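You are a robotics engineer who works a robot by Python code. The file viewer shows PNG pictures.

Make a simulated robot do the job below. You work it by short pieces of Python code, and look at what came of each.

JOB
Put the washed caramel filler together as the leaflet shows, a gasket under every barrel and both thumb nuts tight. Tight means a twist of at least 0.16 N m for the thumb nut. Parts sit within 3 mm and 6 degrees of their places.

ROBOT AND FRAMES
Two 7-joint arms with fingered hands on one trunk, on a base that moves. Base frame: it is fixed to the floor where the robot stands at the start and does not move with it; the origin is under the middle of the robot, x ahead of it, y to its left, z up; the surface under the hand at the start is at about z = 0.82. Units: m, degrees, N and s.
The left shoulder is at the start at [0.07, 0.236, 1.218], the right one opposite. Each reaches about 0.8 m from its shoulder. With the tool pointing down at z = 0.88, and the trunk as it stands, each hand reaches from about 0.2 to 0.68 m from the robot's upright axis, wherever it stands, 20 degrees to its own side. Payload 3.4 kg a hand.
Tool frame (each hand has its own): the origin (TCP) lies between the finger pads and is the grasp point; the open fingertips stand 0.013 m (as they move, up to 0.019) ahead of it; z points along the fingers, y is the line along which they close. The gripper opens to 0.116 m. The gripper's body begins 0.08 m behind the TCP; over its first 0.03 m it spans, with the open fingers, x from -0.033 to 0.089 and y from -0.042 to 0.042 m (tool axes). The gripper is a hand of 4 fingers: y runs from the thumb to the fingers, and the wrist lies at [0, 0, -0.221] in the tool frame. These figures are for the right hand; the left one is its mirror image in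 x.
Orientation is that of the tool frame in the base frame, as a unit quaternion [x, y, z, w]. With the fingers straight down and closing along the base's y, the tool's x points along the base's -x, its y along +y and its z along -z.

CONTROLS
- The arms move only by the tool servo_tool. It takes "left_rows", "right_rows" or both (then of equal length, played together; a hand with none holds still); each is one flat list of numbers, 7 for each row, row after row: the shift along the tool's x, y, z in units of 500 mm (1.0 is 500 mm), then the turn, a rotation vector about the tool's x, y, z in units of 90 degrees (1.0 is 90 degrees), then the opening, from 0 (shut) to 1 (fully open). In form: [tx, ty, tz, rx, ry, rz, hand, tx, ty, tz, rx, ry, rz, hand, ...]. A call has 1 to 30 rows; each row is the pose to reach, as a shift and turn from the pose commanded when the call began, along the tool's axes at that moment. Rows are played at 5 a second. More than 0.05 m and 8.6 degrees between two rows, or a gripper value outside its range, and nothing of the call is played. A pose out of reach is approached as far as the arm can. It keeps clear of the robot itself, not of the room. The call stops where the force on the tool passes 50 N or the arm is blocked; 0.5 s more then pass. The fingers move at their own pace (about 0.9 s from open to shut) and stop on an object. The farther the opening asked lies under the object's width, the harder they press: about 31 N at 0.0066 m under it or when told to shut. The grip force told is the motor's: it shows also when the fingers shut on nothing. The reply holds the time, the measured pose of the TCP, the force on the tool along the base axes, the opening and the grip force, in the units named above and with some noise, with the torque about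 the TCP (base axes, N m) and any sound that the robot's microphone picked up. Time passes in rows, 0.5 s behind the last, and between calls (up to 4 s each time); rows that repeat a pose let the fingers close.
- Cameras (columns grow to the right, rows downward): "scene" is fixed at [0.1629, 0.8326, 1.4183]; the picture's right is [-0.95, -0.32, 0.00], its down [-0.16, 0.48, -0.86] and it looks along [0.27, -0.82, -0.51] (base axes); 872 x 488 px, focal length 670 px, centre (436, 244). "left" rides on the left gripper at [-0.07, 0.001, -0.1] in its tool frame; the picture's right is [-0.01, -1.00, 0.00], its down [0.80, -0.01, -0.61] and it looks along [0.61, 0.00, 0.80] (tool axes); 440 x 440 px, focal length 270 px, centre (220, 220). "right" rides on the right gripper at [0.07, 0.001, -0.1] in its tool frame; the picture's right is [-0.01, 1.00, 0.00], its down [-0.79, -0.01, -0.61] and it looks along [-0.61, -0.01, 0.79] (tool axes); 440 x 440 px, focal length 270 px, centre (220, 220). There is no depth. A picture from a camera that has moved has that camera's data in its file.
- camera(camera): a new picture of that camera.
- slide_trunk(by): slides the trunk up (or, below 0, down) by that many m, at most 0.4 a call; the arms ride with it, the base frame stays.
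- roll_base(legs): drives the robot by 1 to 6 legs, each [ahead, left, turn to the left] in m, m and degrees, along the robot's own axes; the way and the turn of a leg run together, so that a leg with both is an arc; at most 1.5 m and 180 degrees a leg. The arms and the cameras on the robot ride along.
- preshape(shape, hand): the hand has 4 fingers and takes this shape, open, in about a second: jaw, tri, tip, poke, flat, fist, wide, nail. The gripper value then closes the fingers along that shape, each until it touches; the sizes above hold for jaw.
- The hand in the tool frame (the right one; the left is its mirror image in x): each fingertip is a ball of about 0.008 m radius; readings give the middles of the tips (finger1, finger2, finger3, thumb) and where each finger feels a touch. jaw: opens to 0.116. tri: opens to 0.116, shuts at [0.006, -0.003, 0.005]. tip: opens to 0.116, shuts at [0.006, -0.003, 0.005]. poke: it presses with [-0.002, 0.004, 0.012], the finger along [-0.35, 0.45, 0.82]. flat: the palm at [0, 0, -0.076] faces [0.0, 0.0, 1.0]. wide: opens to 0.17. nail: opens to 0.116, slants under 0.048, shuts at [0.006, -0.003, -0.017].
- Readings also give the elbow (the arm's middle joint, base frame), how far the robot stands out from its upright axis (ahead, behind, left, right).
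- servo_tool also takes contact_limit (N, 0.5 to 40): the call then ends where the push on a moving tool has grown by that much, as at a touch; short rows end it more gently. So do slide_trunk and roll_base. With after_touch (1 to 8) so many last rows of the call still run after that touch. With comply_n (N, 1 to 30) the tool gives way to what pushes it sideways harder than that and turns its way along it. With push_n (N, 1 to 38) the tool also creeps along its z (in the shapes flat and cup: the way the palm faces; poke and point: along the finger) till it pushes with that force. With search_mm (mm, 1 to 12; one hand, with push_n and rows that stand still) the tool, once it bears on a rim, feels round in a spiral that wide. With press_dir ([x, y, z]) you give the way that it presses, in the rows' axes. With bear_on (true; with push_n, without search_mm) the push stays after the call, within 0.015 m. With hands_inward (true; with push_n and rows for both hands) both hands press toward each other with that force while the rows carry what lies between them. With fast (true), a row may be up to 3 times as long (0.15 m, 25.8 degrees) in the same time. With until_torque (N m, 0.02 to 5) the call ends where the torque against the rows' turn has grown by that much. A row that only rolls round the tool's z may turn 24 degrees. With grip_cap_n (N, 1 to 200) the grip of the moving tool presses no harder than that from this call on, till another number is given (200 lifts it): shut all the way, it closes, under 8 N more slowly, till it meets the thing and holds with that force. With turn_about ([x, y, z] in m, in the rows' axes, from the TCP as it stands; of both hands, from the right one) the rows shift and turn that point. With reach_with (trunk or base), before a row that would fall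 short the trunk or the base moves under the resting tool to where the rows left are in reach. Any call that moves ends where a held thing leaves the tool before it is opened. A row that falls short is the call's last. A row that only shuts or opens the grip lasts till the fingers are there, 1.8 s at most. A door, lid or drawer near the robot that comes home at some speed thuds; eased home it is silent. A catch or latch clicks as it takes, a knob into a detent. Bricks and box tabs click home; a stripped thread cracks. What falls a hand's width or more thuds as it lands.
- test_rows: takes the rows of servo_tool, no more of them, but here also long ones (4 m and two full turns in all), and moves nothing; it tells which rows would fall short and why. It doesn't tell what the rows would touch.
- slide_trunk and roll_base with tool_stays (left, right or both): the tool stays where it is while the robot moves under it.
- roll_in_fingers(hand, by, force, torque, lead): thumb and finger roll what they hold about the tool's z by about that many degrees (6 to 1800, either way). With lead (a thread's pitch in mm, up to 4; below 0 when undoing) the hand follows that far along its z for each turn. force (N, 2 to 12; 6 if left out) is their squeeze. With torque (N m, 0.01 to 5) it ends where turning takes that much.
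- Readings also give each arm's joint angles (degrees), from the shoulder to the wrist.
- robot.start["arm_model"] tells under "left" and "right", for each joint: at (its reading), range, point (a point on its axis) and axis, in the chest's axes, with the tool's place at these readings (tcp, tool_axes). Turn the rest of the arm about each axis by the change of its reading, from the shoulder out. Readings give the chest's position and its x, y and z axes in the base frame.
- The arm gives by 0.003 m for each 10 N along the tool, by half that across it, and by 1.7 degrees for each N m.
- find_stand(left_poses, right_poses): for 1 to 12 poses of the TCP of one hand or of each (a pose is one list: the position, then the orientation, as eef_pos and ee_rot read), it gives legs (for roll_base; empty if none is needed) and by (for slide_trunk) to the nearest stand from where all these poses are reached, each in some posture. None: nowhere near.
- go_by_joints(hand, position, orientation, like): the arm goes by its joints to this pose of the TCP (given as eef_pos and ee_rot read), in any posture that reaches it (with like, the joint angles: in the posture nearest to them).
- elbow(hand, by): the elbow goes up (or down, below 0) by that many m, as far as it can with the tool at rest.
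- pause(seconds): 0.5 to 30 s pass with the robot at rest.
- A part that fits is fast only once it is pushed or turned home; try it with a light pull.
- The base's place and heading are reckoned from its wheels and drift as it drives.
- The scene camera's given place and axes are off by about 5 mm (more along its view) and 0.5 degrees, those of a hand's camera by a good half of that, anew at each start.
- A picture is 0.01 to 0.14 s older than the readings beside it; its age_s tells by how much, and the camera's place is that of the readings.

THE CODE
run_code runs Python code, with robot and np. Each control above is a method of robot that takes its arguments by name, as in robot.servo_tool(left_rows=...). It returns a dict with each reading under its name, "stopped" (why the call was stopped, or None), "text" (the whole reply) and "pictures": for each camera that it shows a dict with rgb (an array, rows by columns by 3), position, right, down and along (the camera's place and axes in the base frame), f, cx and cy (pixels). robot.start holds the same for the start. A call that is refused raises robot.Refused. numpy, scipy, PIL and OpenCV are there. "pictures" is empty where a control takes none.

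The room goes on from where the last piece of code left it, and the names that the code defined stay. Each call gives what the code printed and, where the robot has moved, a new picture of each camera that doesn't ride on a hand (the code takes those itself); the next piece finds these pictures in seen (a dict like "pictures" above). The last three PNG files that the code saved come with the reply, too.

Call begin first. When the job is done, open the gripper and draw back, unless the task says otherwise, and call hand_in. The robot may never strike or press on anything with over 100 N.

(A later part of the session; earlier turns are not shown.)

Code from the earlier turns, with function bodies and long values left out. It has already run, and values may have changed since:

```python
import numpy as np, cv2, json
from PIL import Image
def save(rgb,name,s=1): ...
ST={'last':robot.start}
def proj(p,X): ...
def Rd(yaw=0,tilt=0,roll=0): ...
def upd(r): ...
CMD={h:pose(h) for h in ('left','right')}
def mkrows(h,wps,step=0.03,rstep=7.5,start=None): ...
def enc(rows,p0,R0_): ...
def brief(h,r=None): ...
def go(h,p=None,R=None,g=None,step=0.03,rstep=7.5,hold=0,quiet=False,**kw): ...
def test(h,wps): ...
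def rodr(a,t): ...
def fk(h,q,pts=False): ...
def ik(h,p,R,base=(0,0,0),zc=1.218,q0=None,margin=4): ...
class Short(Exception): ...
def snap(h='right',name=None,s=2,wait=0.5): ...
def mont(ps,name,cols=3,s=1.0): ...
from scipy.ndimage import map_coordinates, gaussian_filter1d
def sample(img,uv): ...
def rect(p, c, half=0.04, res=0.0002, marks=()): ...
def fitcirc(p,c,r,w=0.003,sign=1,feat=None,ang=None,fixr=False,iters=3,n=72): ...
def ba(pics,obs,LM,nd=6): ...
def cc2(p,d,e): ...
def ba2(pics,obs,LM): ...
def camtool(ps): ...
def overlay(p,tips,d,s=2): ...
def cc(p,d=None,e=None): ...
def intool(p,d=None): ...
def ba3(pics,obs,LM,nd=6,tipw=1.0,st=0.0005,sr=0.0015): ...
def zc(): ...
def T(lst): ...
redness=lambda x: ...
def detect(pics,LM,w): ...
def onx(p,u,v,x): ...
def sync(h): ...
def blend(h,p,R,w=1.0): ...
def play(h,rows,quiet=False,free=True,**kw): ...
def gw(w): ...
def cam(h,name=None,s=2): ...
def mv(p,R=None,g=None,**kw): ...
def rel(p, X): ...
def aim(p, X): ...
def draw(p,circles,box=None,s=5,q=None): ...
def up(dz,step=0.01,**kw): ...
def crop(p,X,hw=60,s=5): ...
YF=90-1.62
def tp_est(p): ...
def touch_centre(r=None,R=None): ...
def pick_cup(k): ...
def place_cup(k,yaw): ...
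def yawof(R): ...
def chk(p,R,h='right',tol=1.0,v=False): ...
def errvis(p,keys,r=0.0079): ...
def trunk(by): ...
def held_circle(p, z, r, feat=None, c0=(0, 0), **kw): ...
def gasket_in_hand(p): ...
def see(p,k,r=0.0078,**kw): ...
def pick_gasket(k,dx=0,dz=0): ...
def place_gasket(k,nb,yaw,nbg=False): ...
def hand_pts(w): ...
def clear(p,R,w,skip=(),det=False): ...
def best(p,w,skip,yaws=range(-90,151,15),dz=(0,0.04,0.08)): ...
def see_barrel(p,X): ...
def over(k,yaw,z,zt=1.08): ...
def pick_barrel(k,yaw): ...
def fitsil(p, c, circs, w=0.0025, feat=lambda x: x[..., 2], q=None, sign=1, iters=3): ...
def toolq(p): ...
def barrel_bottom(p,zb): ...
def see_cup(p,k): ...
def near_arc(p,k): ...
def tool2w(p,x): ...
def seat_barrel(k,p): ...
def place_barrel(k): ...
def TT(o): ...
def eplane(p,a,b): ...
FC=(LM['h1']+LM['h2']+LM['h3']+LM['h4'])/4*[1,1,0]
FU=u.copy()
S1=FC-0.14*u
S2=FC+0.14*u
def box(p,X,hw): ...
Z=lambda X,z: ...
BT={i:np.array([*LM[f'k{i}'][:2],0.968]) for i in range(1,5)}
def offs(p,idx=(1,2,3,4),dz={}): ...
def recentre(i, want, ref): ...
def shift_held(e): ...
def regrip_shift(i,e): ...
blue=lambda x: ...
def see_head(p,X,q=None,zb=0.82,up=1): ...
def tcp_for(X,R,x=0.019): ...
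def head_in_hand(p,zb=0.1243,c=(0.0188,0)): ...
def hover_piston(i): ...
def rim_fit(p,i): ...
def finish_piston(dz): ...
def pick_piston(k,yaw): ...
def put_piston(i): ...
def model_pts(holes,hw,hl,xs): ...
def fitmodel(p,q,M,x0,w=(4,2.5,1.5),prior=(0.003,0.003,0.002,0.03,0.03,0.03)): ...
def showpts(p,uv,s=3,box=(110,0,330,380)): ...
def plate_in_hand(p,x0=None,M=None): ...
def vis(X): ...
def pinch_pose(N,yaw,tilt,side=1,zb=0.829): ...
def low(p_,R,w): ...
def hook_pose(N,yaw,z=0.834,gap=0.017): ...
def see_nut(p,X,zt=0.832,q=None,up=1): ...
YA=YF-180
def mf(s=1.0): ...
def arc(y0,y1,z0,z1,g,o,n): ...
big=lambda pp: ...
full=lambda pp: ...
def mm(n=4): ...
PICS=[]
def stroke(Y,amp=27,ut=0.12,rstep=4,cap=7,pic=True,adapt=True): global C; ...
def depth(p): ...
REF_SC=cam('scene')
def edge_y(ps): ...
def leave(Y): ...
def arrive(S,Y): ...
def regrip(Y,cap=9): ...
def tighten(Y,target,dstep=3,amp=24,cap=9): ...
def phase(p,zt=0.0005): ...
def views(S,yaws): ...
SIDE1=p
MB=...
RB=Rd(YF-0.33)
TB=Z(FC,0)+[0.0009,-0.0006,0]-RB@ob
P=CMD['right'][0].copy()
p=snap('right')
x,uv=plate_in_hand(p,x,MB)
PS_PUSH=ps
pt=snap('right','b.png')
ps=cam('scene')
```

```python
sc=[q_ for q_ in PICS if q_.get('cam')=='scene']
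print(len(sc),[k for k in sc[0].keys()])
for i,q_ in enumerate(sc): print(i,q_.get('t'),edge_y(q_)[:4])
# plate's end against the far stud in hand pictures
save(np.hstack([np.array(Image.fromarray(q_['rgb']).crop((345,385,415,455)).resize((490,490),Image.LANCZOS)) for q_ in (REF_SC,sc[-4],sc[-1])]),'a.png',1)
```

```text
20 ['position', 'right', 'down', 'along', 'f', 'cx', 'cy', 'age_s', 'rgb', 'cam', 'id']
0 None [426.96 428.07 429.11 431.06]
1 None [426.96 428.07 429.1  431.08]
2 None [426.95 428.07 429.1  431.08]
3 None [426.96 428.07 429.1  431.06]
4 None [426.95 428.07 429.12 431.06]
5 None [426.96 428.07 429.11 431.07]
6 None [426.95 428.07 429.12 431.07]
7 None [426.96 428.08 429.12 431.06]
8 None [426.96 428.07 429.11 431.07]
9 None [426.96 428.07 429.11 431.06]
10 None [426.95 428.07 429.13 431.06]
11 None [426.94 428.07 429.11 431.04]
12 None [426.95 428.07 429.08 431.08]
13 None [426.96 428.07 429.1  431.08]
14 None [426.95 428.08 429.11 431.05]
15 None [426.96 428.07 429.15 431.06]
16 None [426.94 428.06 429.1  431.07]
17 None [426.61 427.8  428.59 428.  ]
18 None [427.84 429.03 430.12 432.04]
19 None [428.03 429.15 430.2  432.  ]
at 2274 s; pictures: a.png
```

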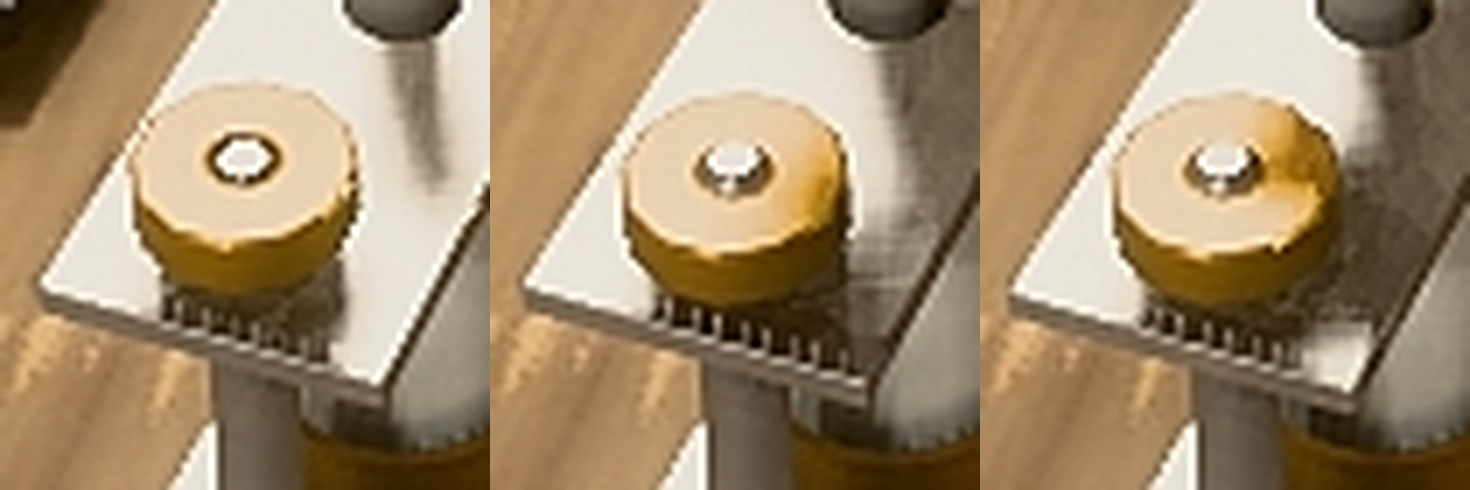

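```python
V=np.array([0.405,0.095,0.935]); Rv=Rd(130,-13)
mv(Z(V,1.11),Rd(125),g=1,step=0.02,quiet=True)
mv(Z(V,1.04),Rv,step=0.02,rstep=5,quiet=True)
mv(V,Rv,step=0.01,contact_limit=4)
SIDE2=snap('right')
mv(V-[0,0,0.018],Rd(130,-16),step=0.006,rstep=2,contact_limit=3,quiet=True) if False else None
def cr(p,b,s): return np.array(Image.fromarray(p['rgb']).crop(b).resize(((b[2]-b[0])*s,(b[3]-b[1])*s),Image.LANCZOS))[::-1,::-1]
mont([cr(SIDE1,(120,230,290,380),8),cr(SIDE2,(120,230,290,380),8)],'a.png',1,0.7)
```

```text
r t=2283 p=[0.4065 0.0945 0.9341] yaw=130.1 z=[-0.149  0.175 -0.973] F=[0.4, -1.0, -0.6] M=[0.0, -0.02, 0.04] w=0.115 f=0.0 stop=None
at 2284 s; pictures: scene, a.png
```

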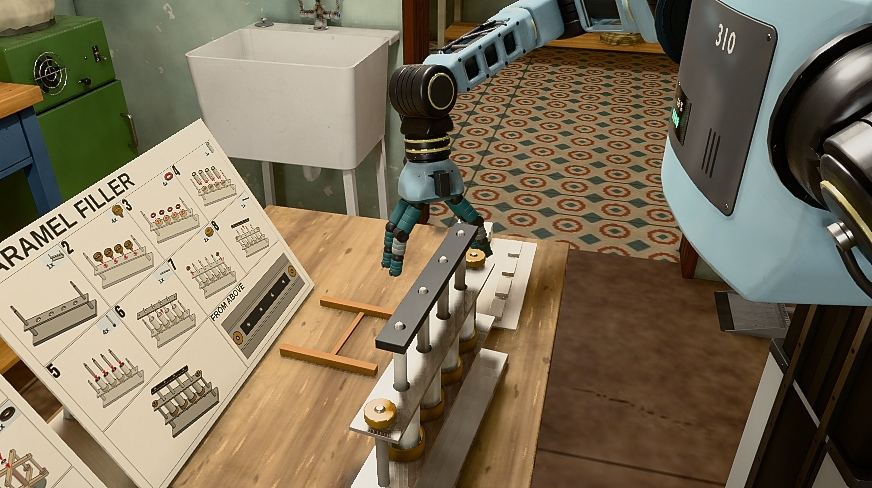

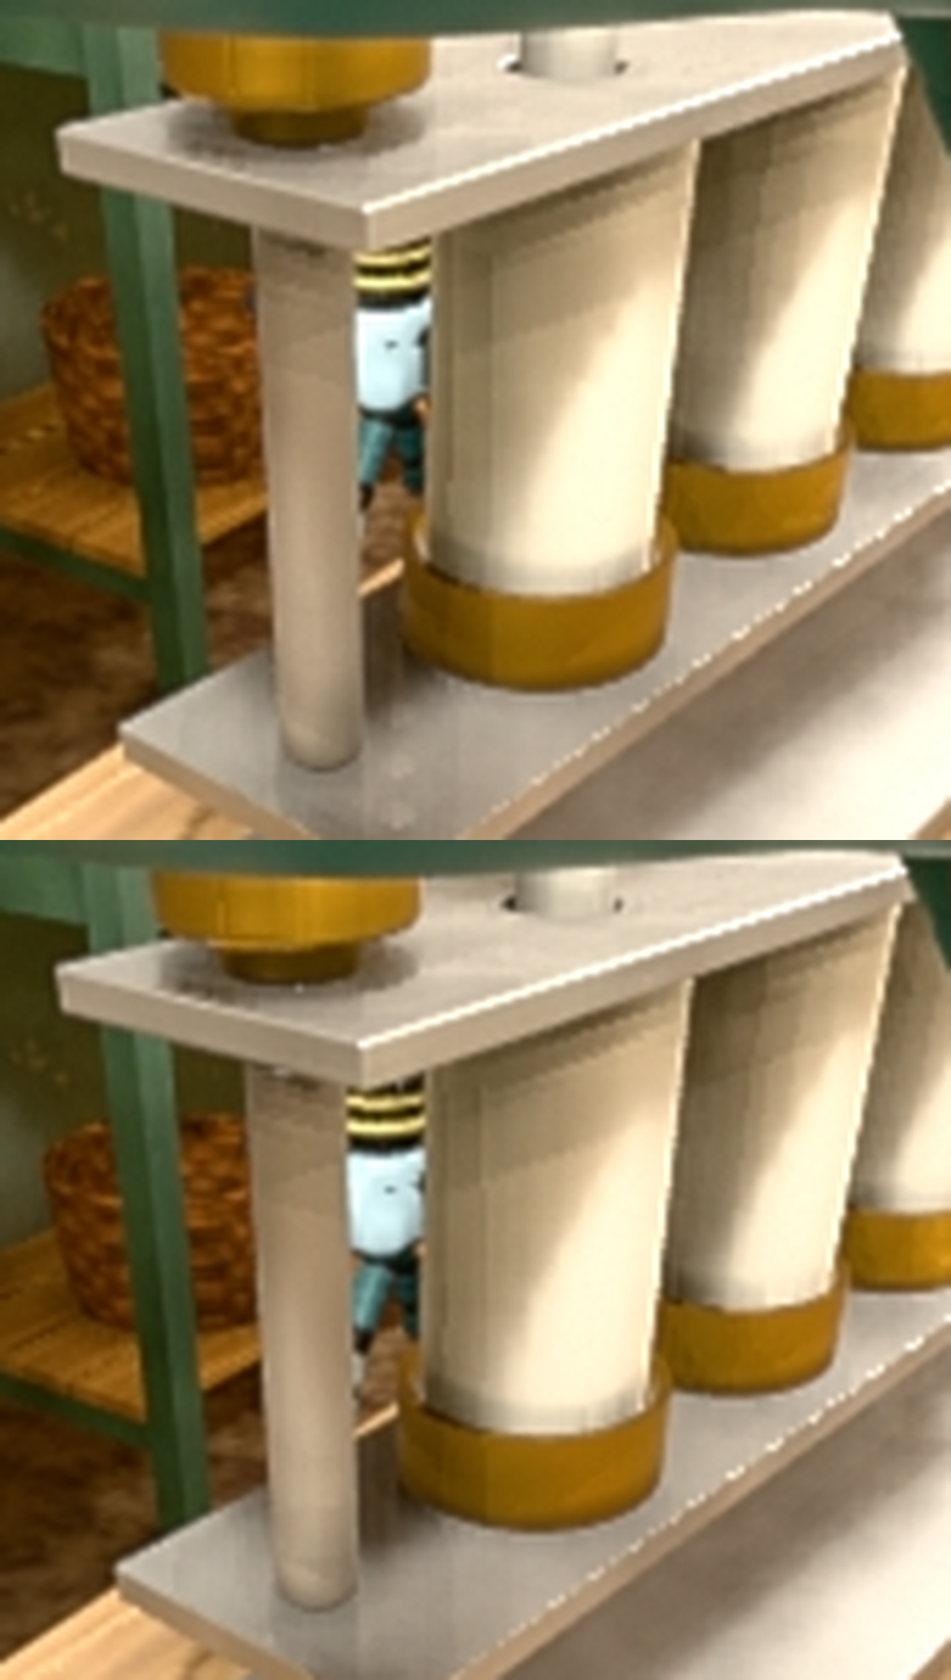

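```python
def enh(p,b,s):
    a=cr(p,b,s).astype(float); return np.clip((a-20)*1.35,0,255).astype(np.uint8)
mont([enh(SIDE1,(205,335,285,378),14),enh(SIDE2,(206,335,286,378),14)],'a.png',1)
for pp in (SIDE1,SIDE2):
    row=pp['rgb'][365:371,210:268].astype(float).mean(0)
    print(np.round(row[:,0]).astype(int)); print(np.round(row[:,2]).astype(int))
```

```text
[234 238 227 182 166 164 167 168 169 169 171 172 171 171 169 166 162 158 153 149 146 145 145 147 153 152 158 164 167 171 175 178 180 179 174 171 167 159 149
 158 149 145 143 141 139 136 134 130 126 119 109 109 105  96  96  96  94  94]
[191 192 167  98  55  33  23  18  14  11  12  12  11  11  11  10  10   8   7   6   5   5   5   4   8   4   8  10  10  12  13  14  15  15  13  12  11   8   1
  11   5   4   3   3   3   3   4   6  11  20  37  65  83  85  86  85  83  84]
[205 207 207 209 206 164 155 158 161 162 162 165 166 167 166 167 171 175 178 181 183 186 190 194 190 187 188 180 176 174 170 166 168 169 169 169 166 162 157
 148 153 145 141 138 136 134 131 131 128 124 118 112 113 108  98  95  93  94]
[166 167 167 164 144  74  40  26  20  16  12  11  11  11   9   8  11  13  13  14  14  14  16  18  16  14  18  12  12  12  11   9  11  11  12  12  11   9   8
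   1  10   5   4   3   3   2   2   4   5   8  15  32  60  78  82  84  83  83]
at 2284 s; pictures: a.png
```

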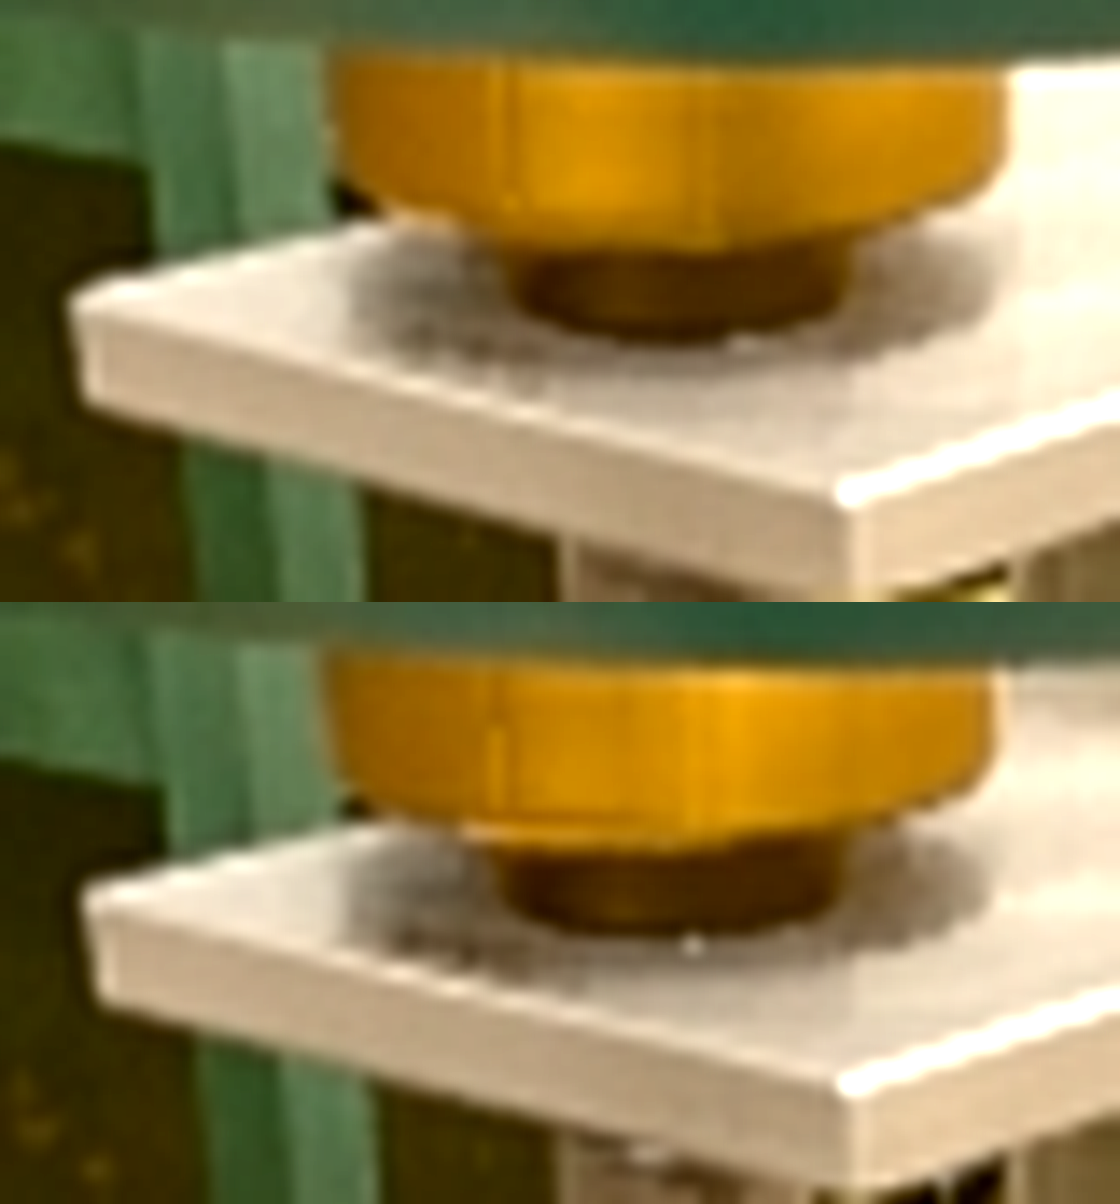

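```python
mv(Z(V,1.04),Rv,step=0.02,quiet=True)
mv(Z(V,1.12),Rd(100),step=0.02,rstep=5,quiet=True)
mv([0.45,-0.05,1.13],Rd(20),g=1,step=0.03,quiet=True)
mv([0.45,-0.16,1.13],Rd(0),g=1,step=0.03)
upd(robot.pause(seconds=5))
ps=cam('scene'); p0=robot.start['pictures']['scene']
mont([p0['rgb'],ps['rgb']],'a.png',1,1.6)
save(np.hstack([np.array(Image.fromarray(ps['rgb']).crop((130,230,320,460)).resize((760,920),Image.LANCZOS)),np.array(Image.fromarray(ps['rgb']).crop((335,210,525,440)).resize((760,920),Image.LANCZOS))]),'b.png',1)
print(ST['last']['text'][-300:])
```

```text
r t=2292 p=[ 0.45   -0.1603  1.1277] yaw=0.1 z=[ 0.002  0.008 -1.   ] F=[0.4, 0.0, 0.4] M=[0.0, 0.01, 0.03] w=0.115 f=0.0 stop=None
8]
trunk travel left (down, up): [-0.783, 0.157]
robot x, y, heading: [0.0002, 0.2237, 15.4]
stands out: [0.377, 0.263, 0.542, 0.568]
chest position: [0.0034, 0.2225, 1.2725]
chest axes: [[0.9651, 0.262, -0.0001], [-0.262, 0.9651, 0.0006], [0.0003, -0.0006, 1.0]]
stops so far: 1, the hardest at 92 N
at 2297 s; pictures: scene, a.png, b.png
```

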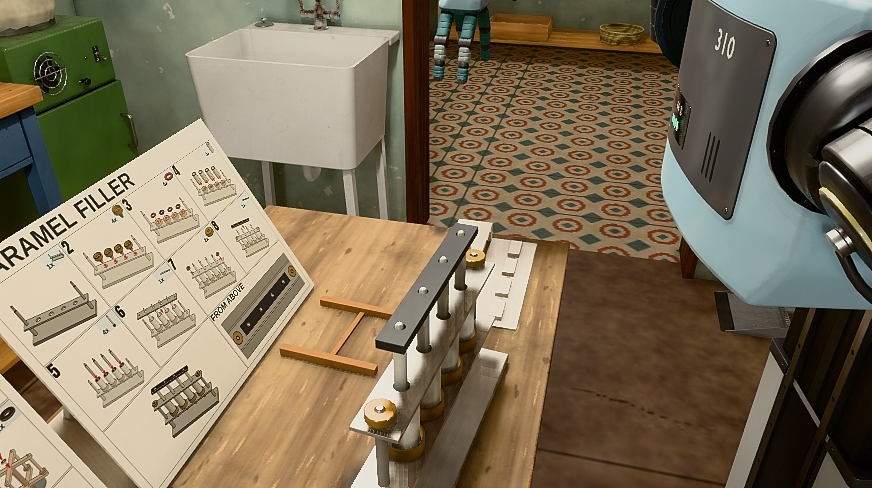

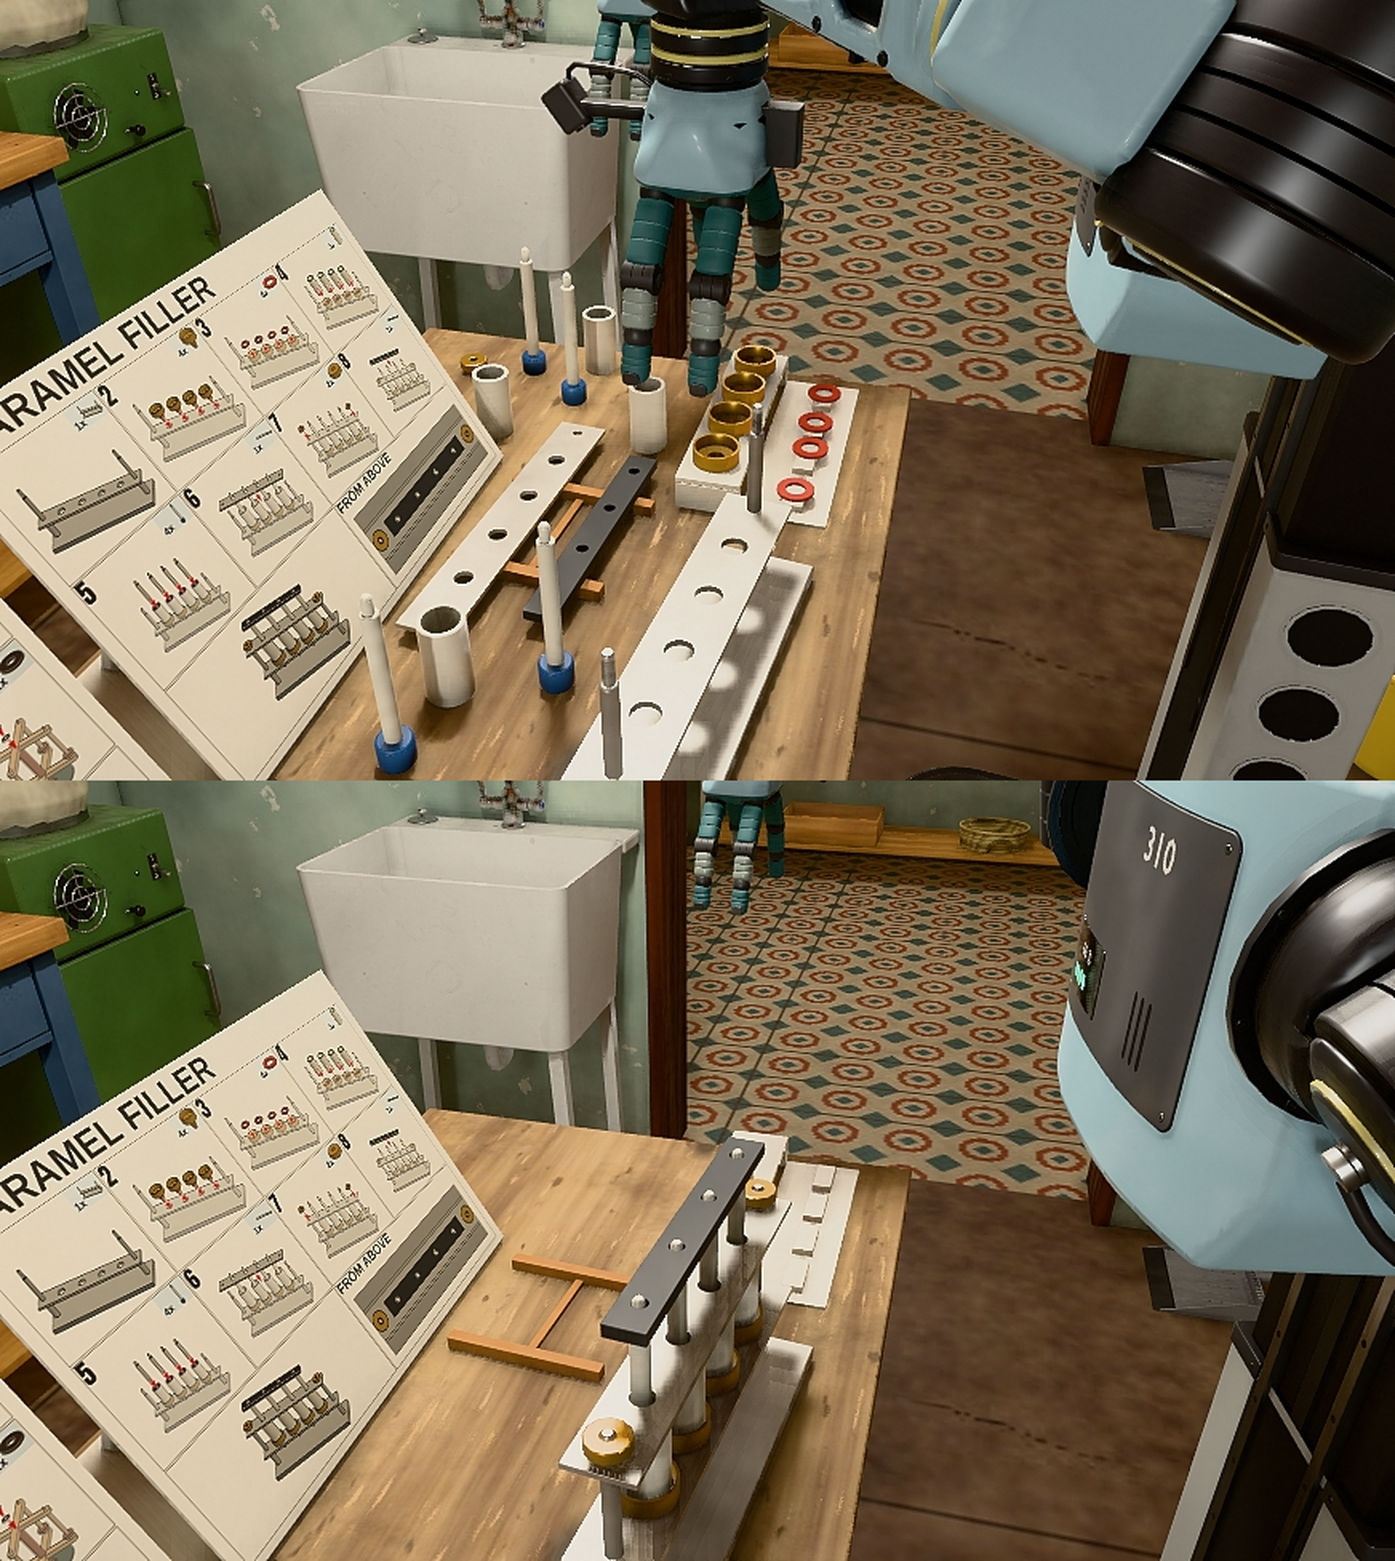

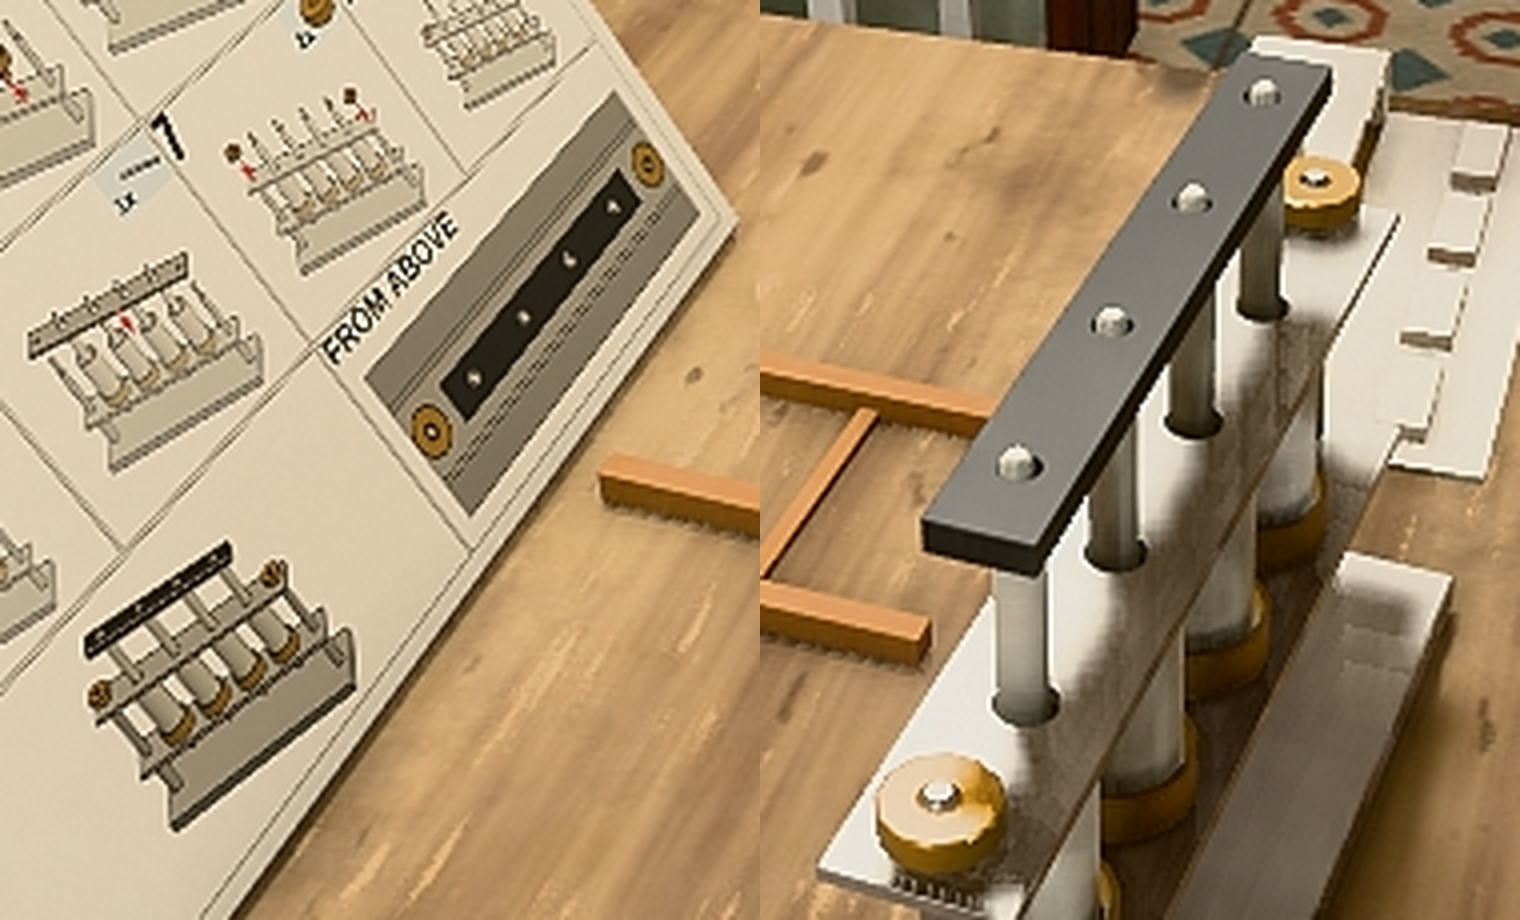

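```python
for i in (2,3,4):
    h=fitcirc(pt,Z(BT[i],1.0425),0.005,w=0.002,sign=0,fixr=True,ang=(150,390))
    print(i,h and (np.round((h['c']-Z(BT[i],1.0425))*1000,1),h['inl']))
save(draw(pt,[(Z(BT[i],1.0425),0.005) for i in (2,3,4)]+[(Z(BT[i],1.046),0.002) for i in (2,3,4)],(180,60,260,270),6),'a.png',1)
r=ST['last']; print(r['left_grip_width'],r['right_grip_width'],r['left_eef_pos'],r['right_eef_pos'])
```

```text
2 (array([ 2.6, -1. ,  0. ]), 0.5416666666666666)
3 (array([ 1.4, -1. ,  0. ]), 0.625)
4 (array([ 2.4, -0.4,  0. ]), 0.5277777777777778)
0.116 0.115 [-0.0881, 0.6778, 0.6058] [0.4498, -0.1602, 1.1276]
at 2297 s; pictures: a.png
```

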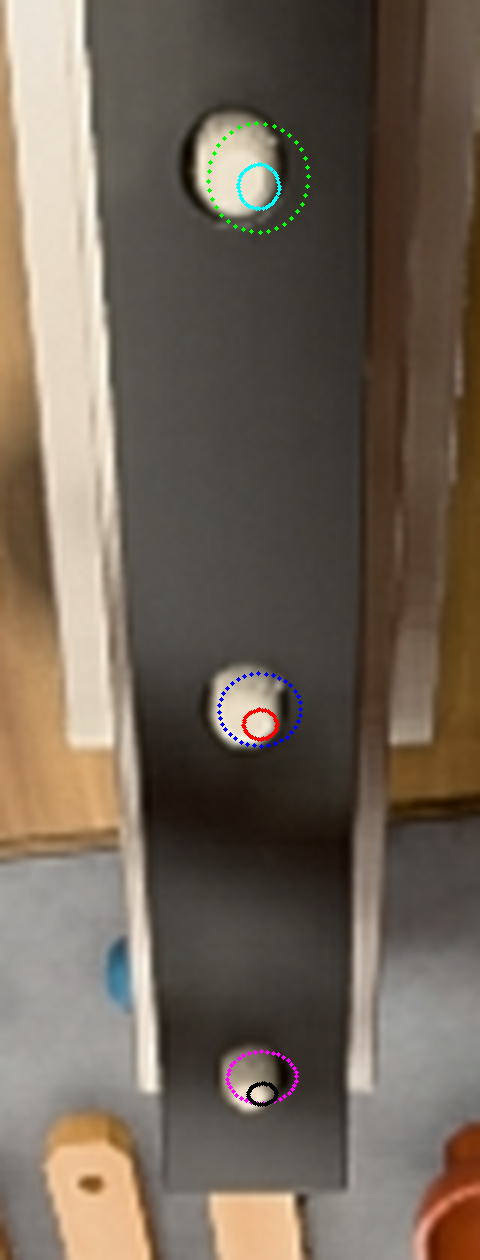

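```python
FU3=Z(np.array(FU)[:2],0) if len(FU)>=2 else FU
def survey():
    out=[]
    for pos,yw in ((Z(S1,1.095)+0.035*FU3,YF),(Z(S1,1.095)+0.025*FU3+[0.02,0,0],YF-90),(Z(S2,1.095)-0.025*FU3+[0.02,0,0],YF-90),(Z(S2,1.095)-0.035*FU3,YA)):
        mv(pos,Rd(yw),g=1,step=0.03,quiet=True); out.append(snap('right'))
    return out
mv([0.40,0.10,1.12],Rd(60),step=0.03,quiet=True)
SV=survey()
def show(SV):
    ims=[]
    for pp,S,i in zip(SV,(S1,S1,S2,S2),(1,1,4,4)):
        ims.append(draw(pp,[(Z(S,0.9885),0.003),(Z(S,0.987),0.0145),(Z(BT[i],1.0425),0.005),(Z(BT[i],1.046),0.002)],(70,30,370,330),2))
    mont(ims,'a.png',2)
show(SV)
```

```text
at 2312 s; pictures: scene, a.png
```

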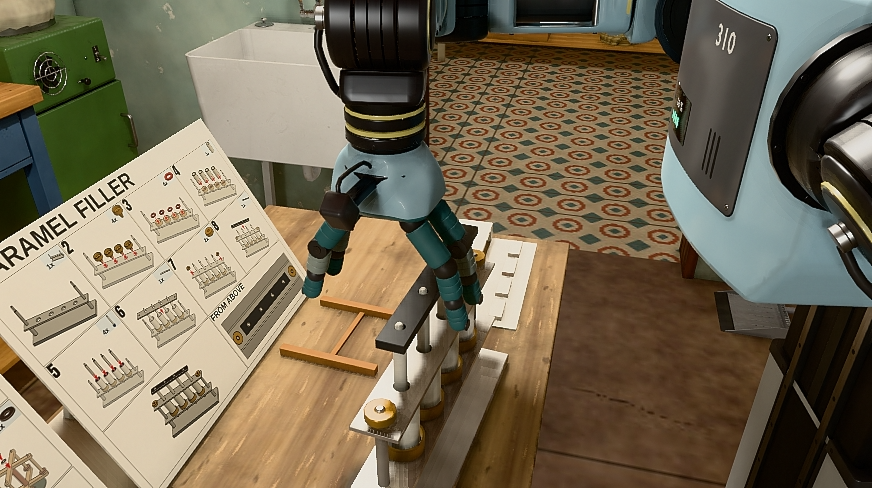

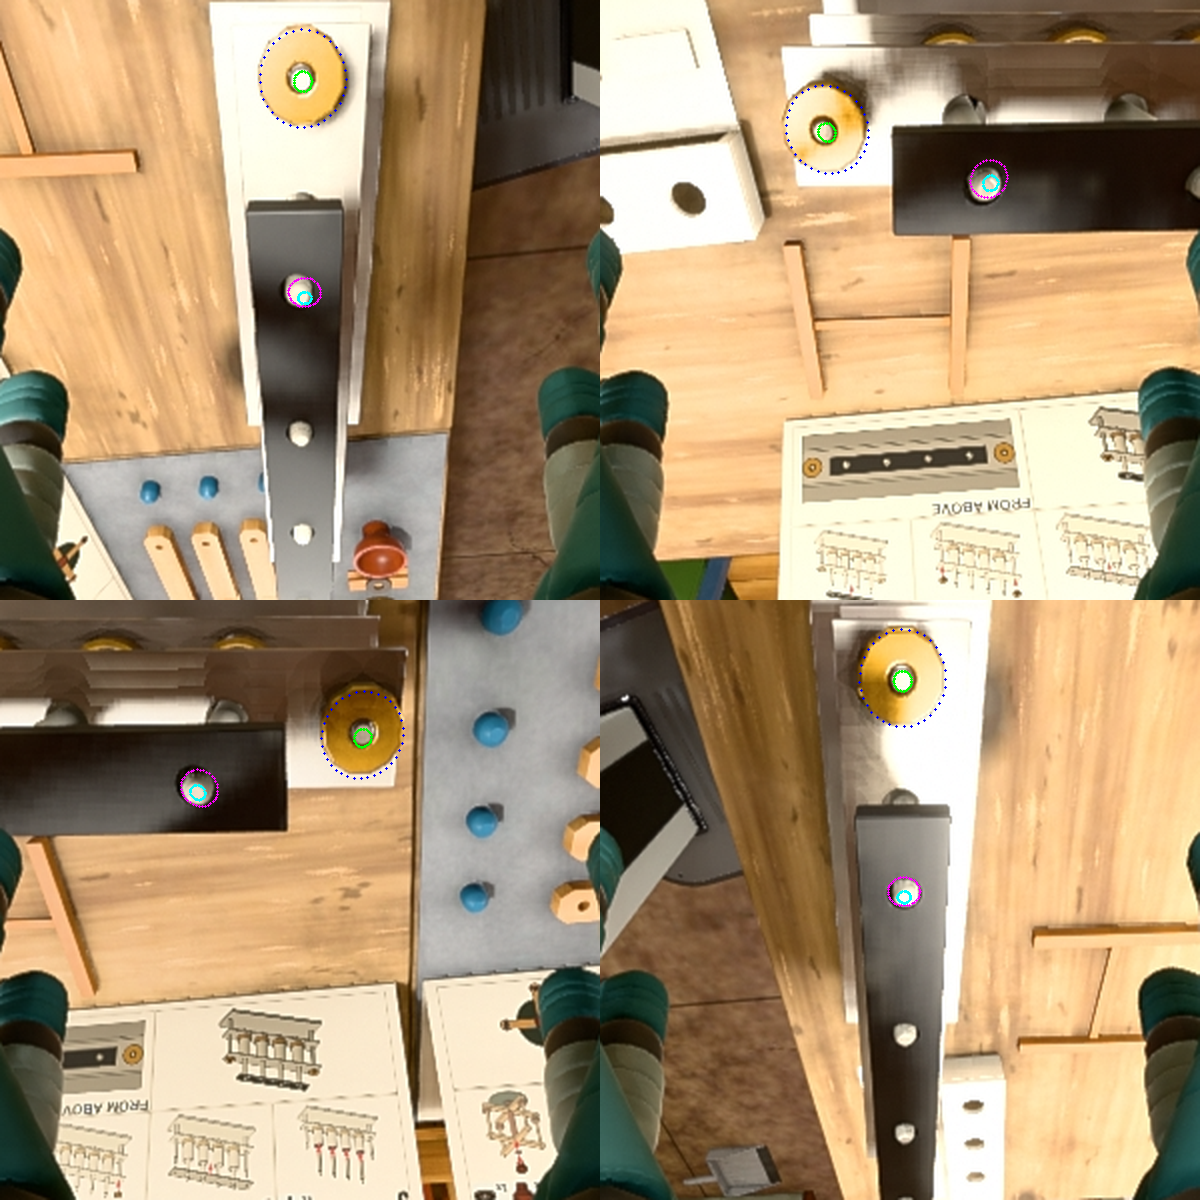

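```python
FV3=np.array([FU3[1],-FU3[0],0])   # across the frame, toward +x
def edge_off(p,base,dirv,along,ts,w=0.004):
    q=cc(p); ss=np.linspace(-w,w,81); out=[]
    for t in ts:
        X=base+along*t+dirv*ss[:,None]; uv=proj(q,X)
        if uv.min()<2 or uv[:,1].max()>365 or uv[:,0].max()>437: continue
        I=sample(p['rgb'],uv[None])[0].mean(-1); G=gaussian_filter1d(I,3,order=1,mode='nearest'); out.append(ss[G.argmax()])
    return np.median(out)*1000 if out else np.nan
def nut_off(p,S):
    q=cc(p); r=fitsil(p,Z(S,0.987),[(-0.001,0.0146,0,356)],feat=lambda x:-(x[...,0]-x[...,2]),q=q,w=0.003); d=(r['c']-Z(S,0.987))*1000
    return round(d@FV3,2),round(d@FU3,2),r['inl']
def report(SV):
    F0=Z(FC,1.0425)
    for pp,S,sg in ((SV[0],S1,-1),(SV[3],S2,1)):
        for t0 in (0.095,0.03):
            ts=sg*(t0+np.linspace(-0.012,0.012,13))
            a=edge_off(pp,F0+FV3*0.01375,FV3,FU3,ts); b=edge_off(pp,F0-FV3*0.01375,-FV3,FU3,ts)
            print('across at',sg*t0,round((a-b)/2,2),'half width +',round((a+b)/2,2),'nut',nut_off(pp,S))
    for pp,S,sg in ((SV[1],S1,-1),(SV[2],S2,1)):
        a=edge_off(pp,F0+sg*FU3*0.115,sg*FU3,FV3,np.linspace(-0.009,0.009,10))
        print('end',sg,round(sg*(115+a),2),'nut',nut_off(pp,S))
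report(SV)
```

```text
across at -0.095 0.4 half width + 2.4 nut (np.float64(0.48), np.float64(-0.66), 0.8)
across at -0.03 1.8 half width + 0.1 nut (np.float64(0.48), np.float64(-0.66), 0.8)
across at 0.095 -1.55 half width + 1.65 nut (np.float64(-0.18), np.float64(0.17), 0.87)
across at 0.03 -1.35 half width + 1.75 nut (np.float64(-0.18), np.float64(0.17), 0.87)
end -1 -116.25 nut (np.float64(-0.22), np.float64(-1.33), 0.64)
end 1 114.2 nut (np.float64(-1.72), np.float64(0.0), 0.91)
at 2312 s; pictures: none, as the robot has not moved
```

```python
def edge_off(p,base,dirv,along,ts,w=0.0045):
    q=cc(p); ss=np.linspace(-w,w,91); out=[]
    for t in ts:
        X=base+along*t+dirv*ss[:,None]; uv=proj(q,X)
        if uv.min()<2 or uv[:,1].max()>365 or uv[:,0].max()>437: continue
        I=sample(p['rgb'],uv[None])[0].mean(-1); G=gaussian_filter1d(I,2,order=1,mode='nearest')
        k=[j for j in range(1,90) if G[j]>=G[j-1] and G[j]>=G[j+1] and G[j]>0.3*G.max()]
        if k: out.append(ss[k[0]])
    return np.median(out)*1000 if out else np.nan
report(SV)
mont([draw(SV[0],[(Z(BT[1],1.0425),0.005)],(180,120,260,260),8),draw(SV[3],[(Z(BT[4],1.0425),0.005)],(180,120,260,260),8)],'a.png',2)
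```

```text
across at -0.095 2.45 half width + 0.45 nut (np.float64(0.48), np.float64(-0.66), 0.8)
across at -0.03 1.75 half width + 0.15 nut (np.float64(0.48), np.float64(-0.66), 0.8)
across at 0.095 -1.5 half width + 1.6 nut (np.float64(-0.18), np.float64(0.17), 0.87)
across at 0.03 0.45 half width + 0.05 nut (np.float64(-0.18), np.float64(0.17), 0.87)
end -1 -116.3 nut (np.float64(-0.22), np.float64(-1.33), 0.64)
end 1 114.3 nut (np.float64(-1.72), np.float64(0.0), 0.91)
at 2312 s; pictures: a.png
```

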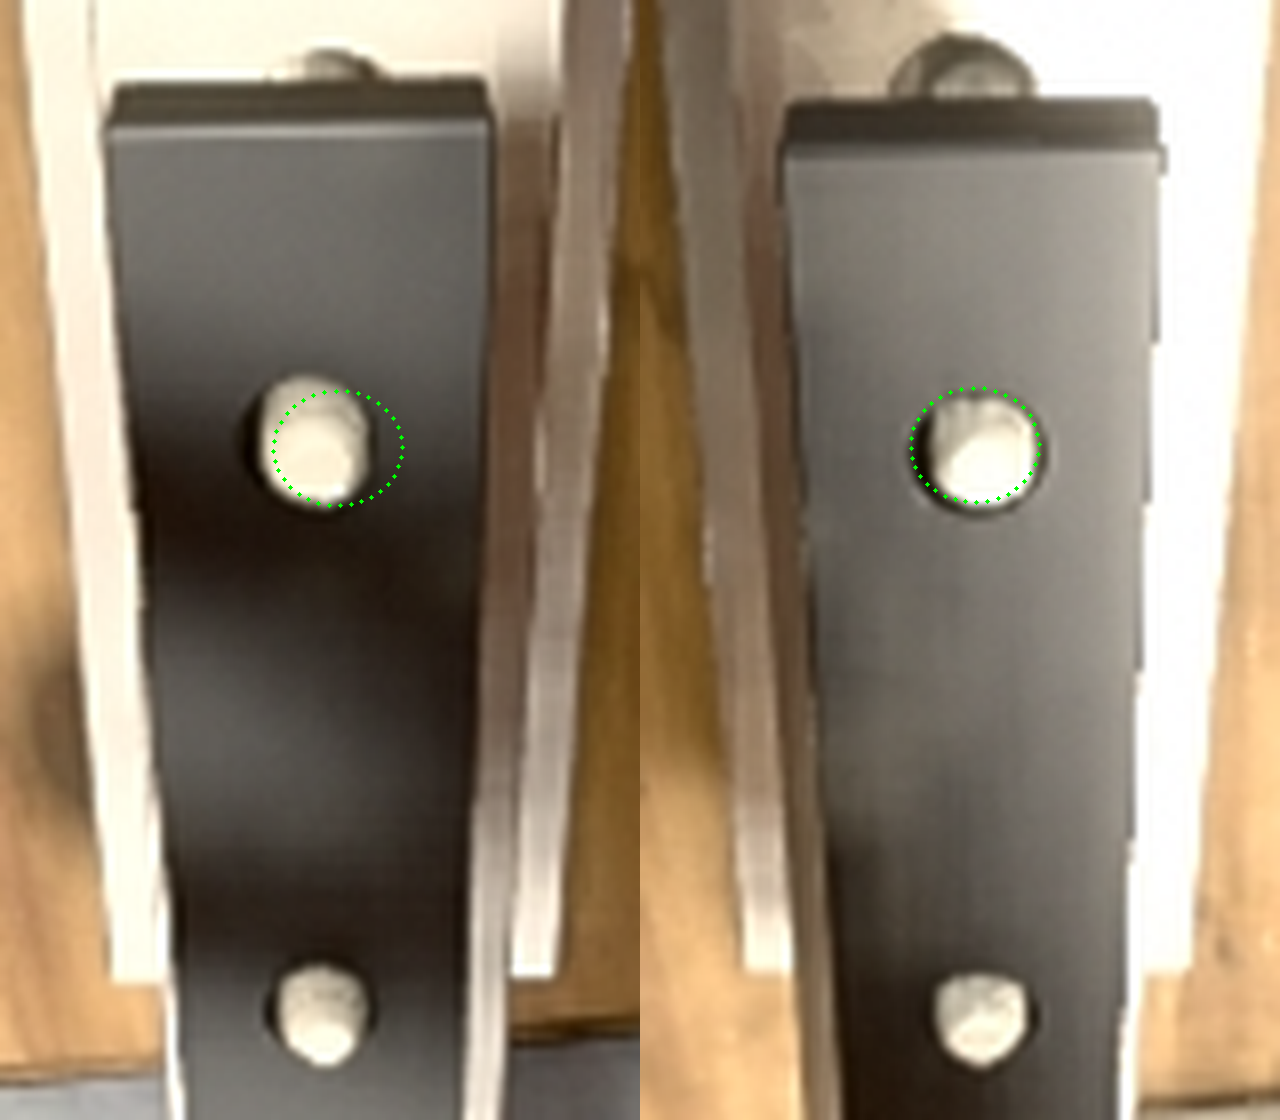

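```python
mv(Z(CMD['right'][0],1.13),step=0.02,quiet=True)
mv([0.42,0.20,1.13],Rd(-30),step=0.03,quiet=True)
mv([0.45,-0.16,1.13],Rd(0),g=1,step=0.03)
upd(robot.pause(seconds=3))
ps2=cam('scene')
d=np.abs(ps2['rgb'].astype(int)-ps['rgb'].astype(int)).max(-1)[215:488,270:570]
print('changed px',(d>40).sum(),edge_y(ps2)[:4])
```

```text
r t=2319 p=[ 0.4498 -0.1614  1.1285] yaw=-0.3 z=[ 0.002 -0.002 -1.   ] F=[0.0, -0.7, 0.8] M=[0.05, 0.0, -0.01] w=0.115 f=0.1 stop=None
changed px 0 [428.03 429.15 430.2  432.  ]
at 2322 s; pictures: scene
```

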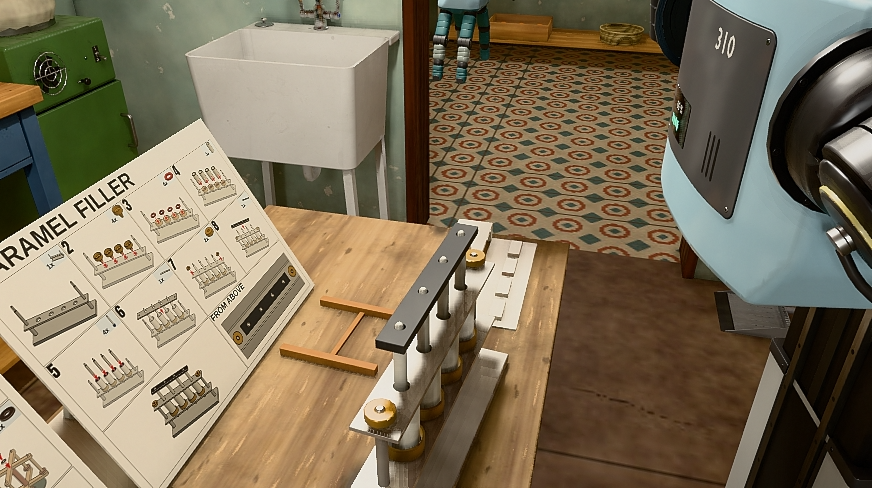

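Request:
hand_in()

```text
Handed in.
```

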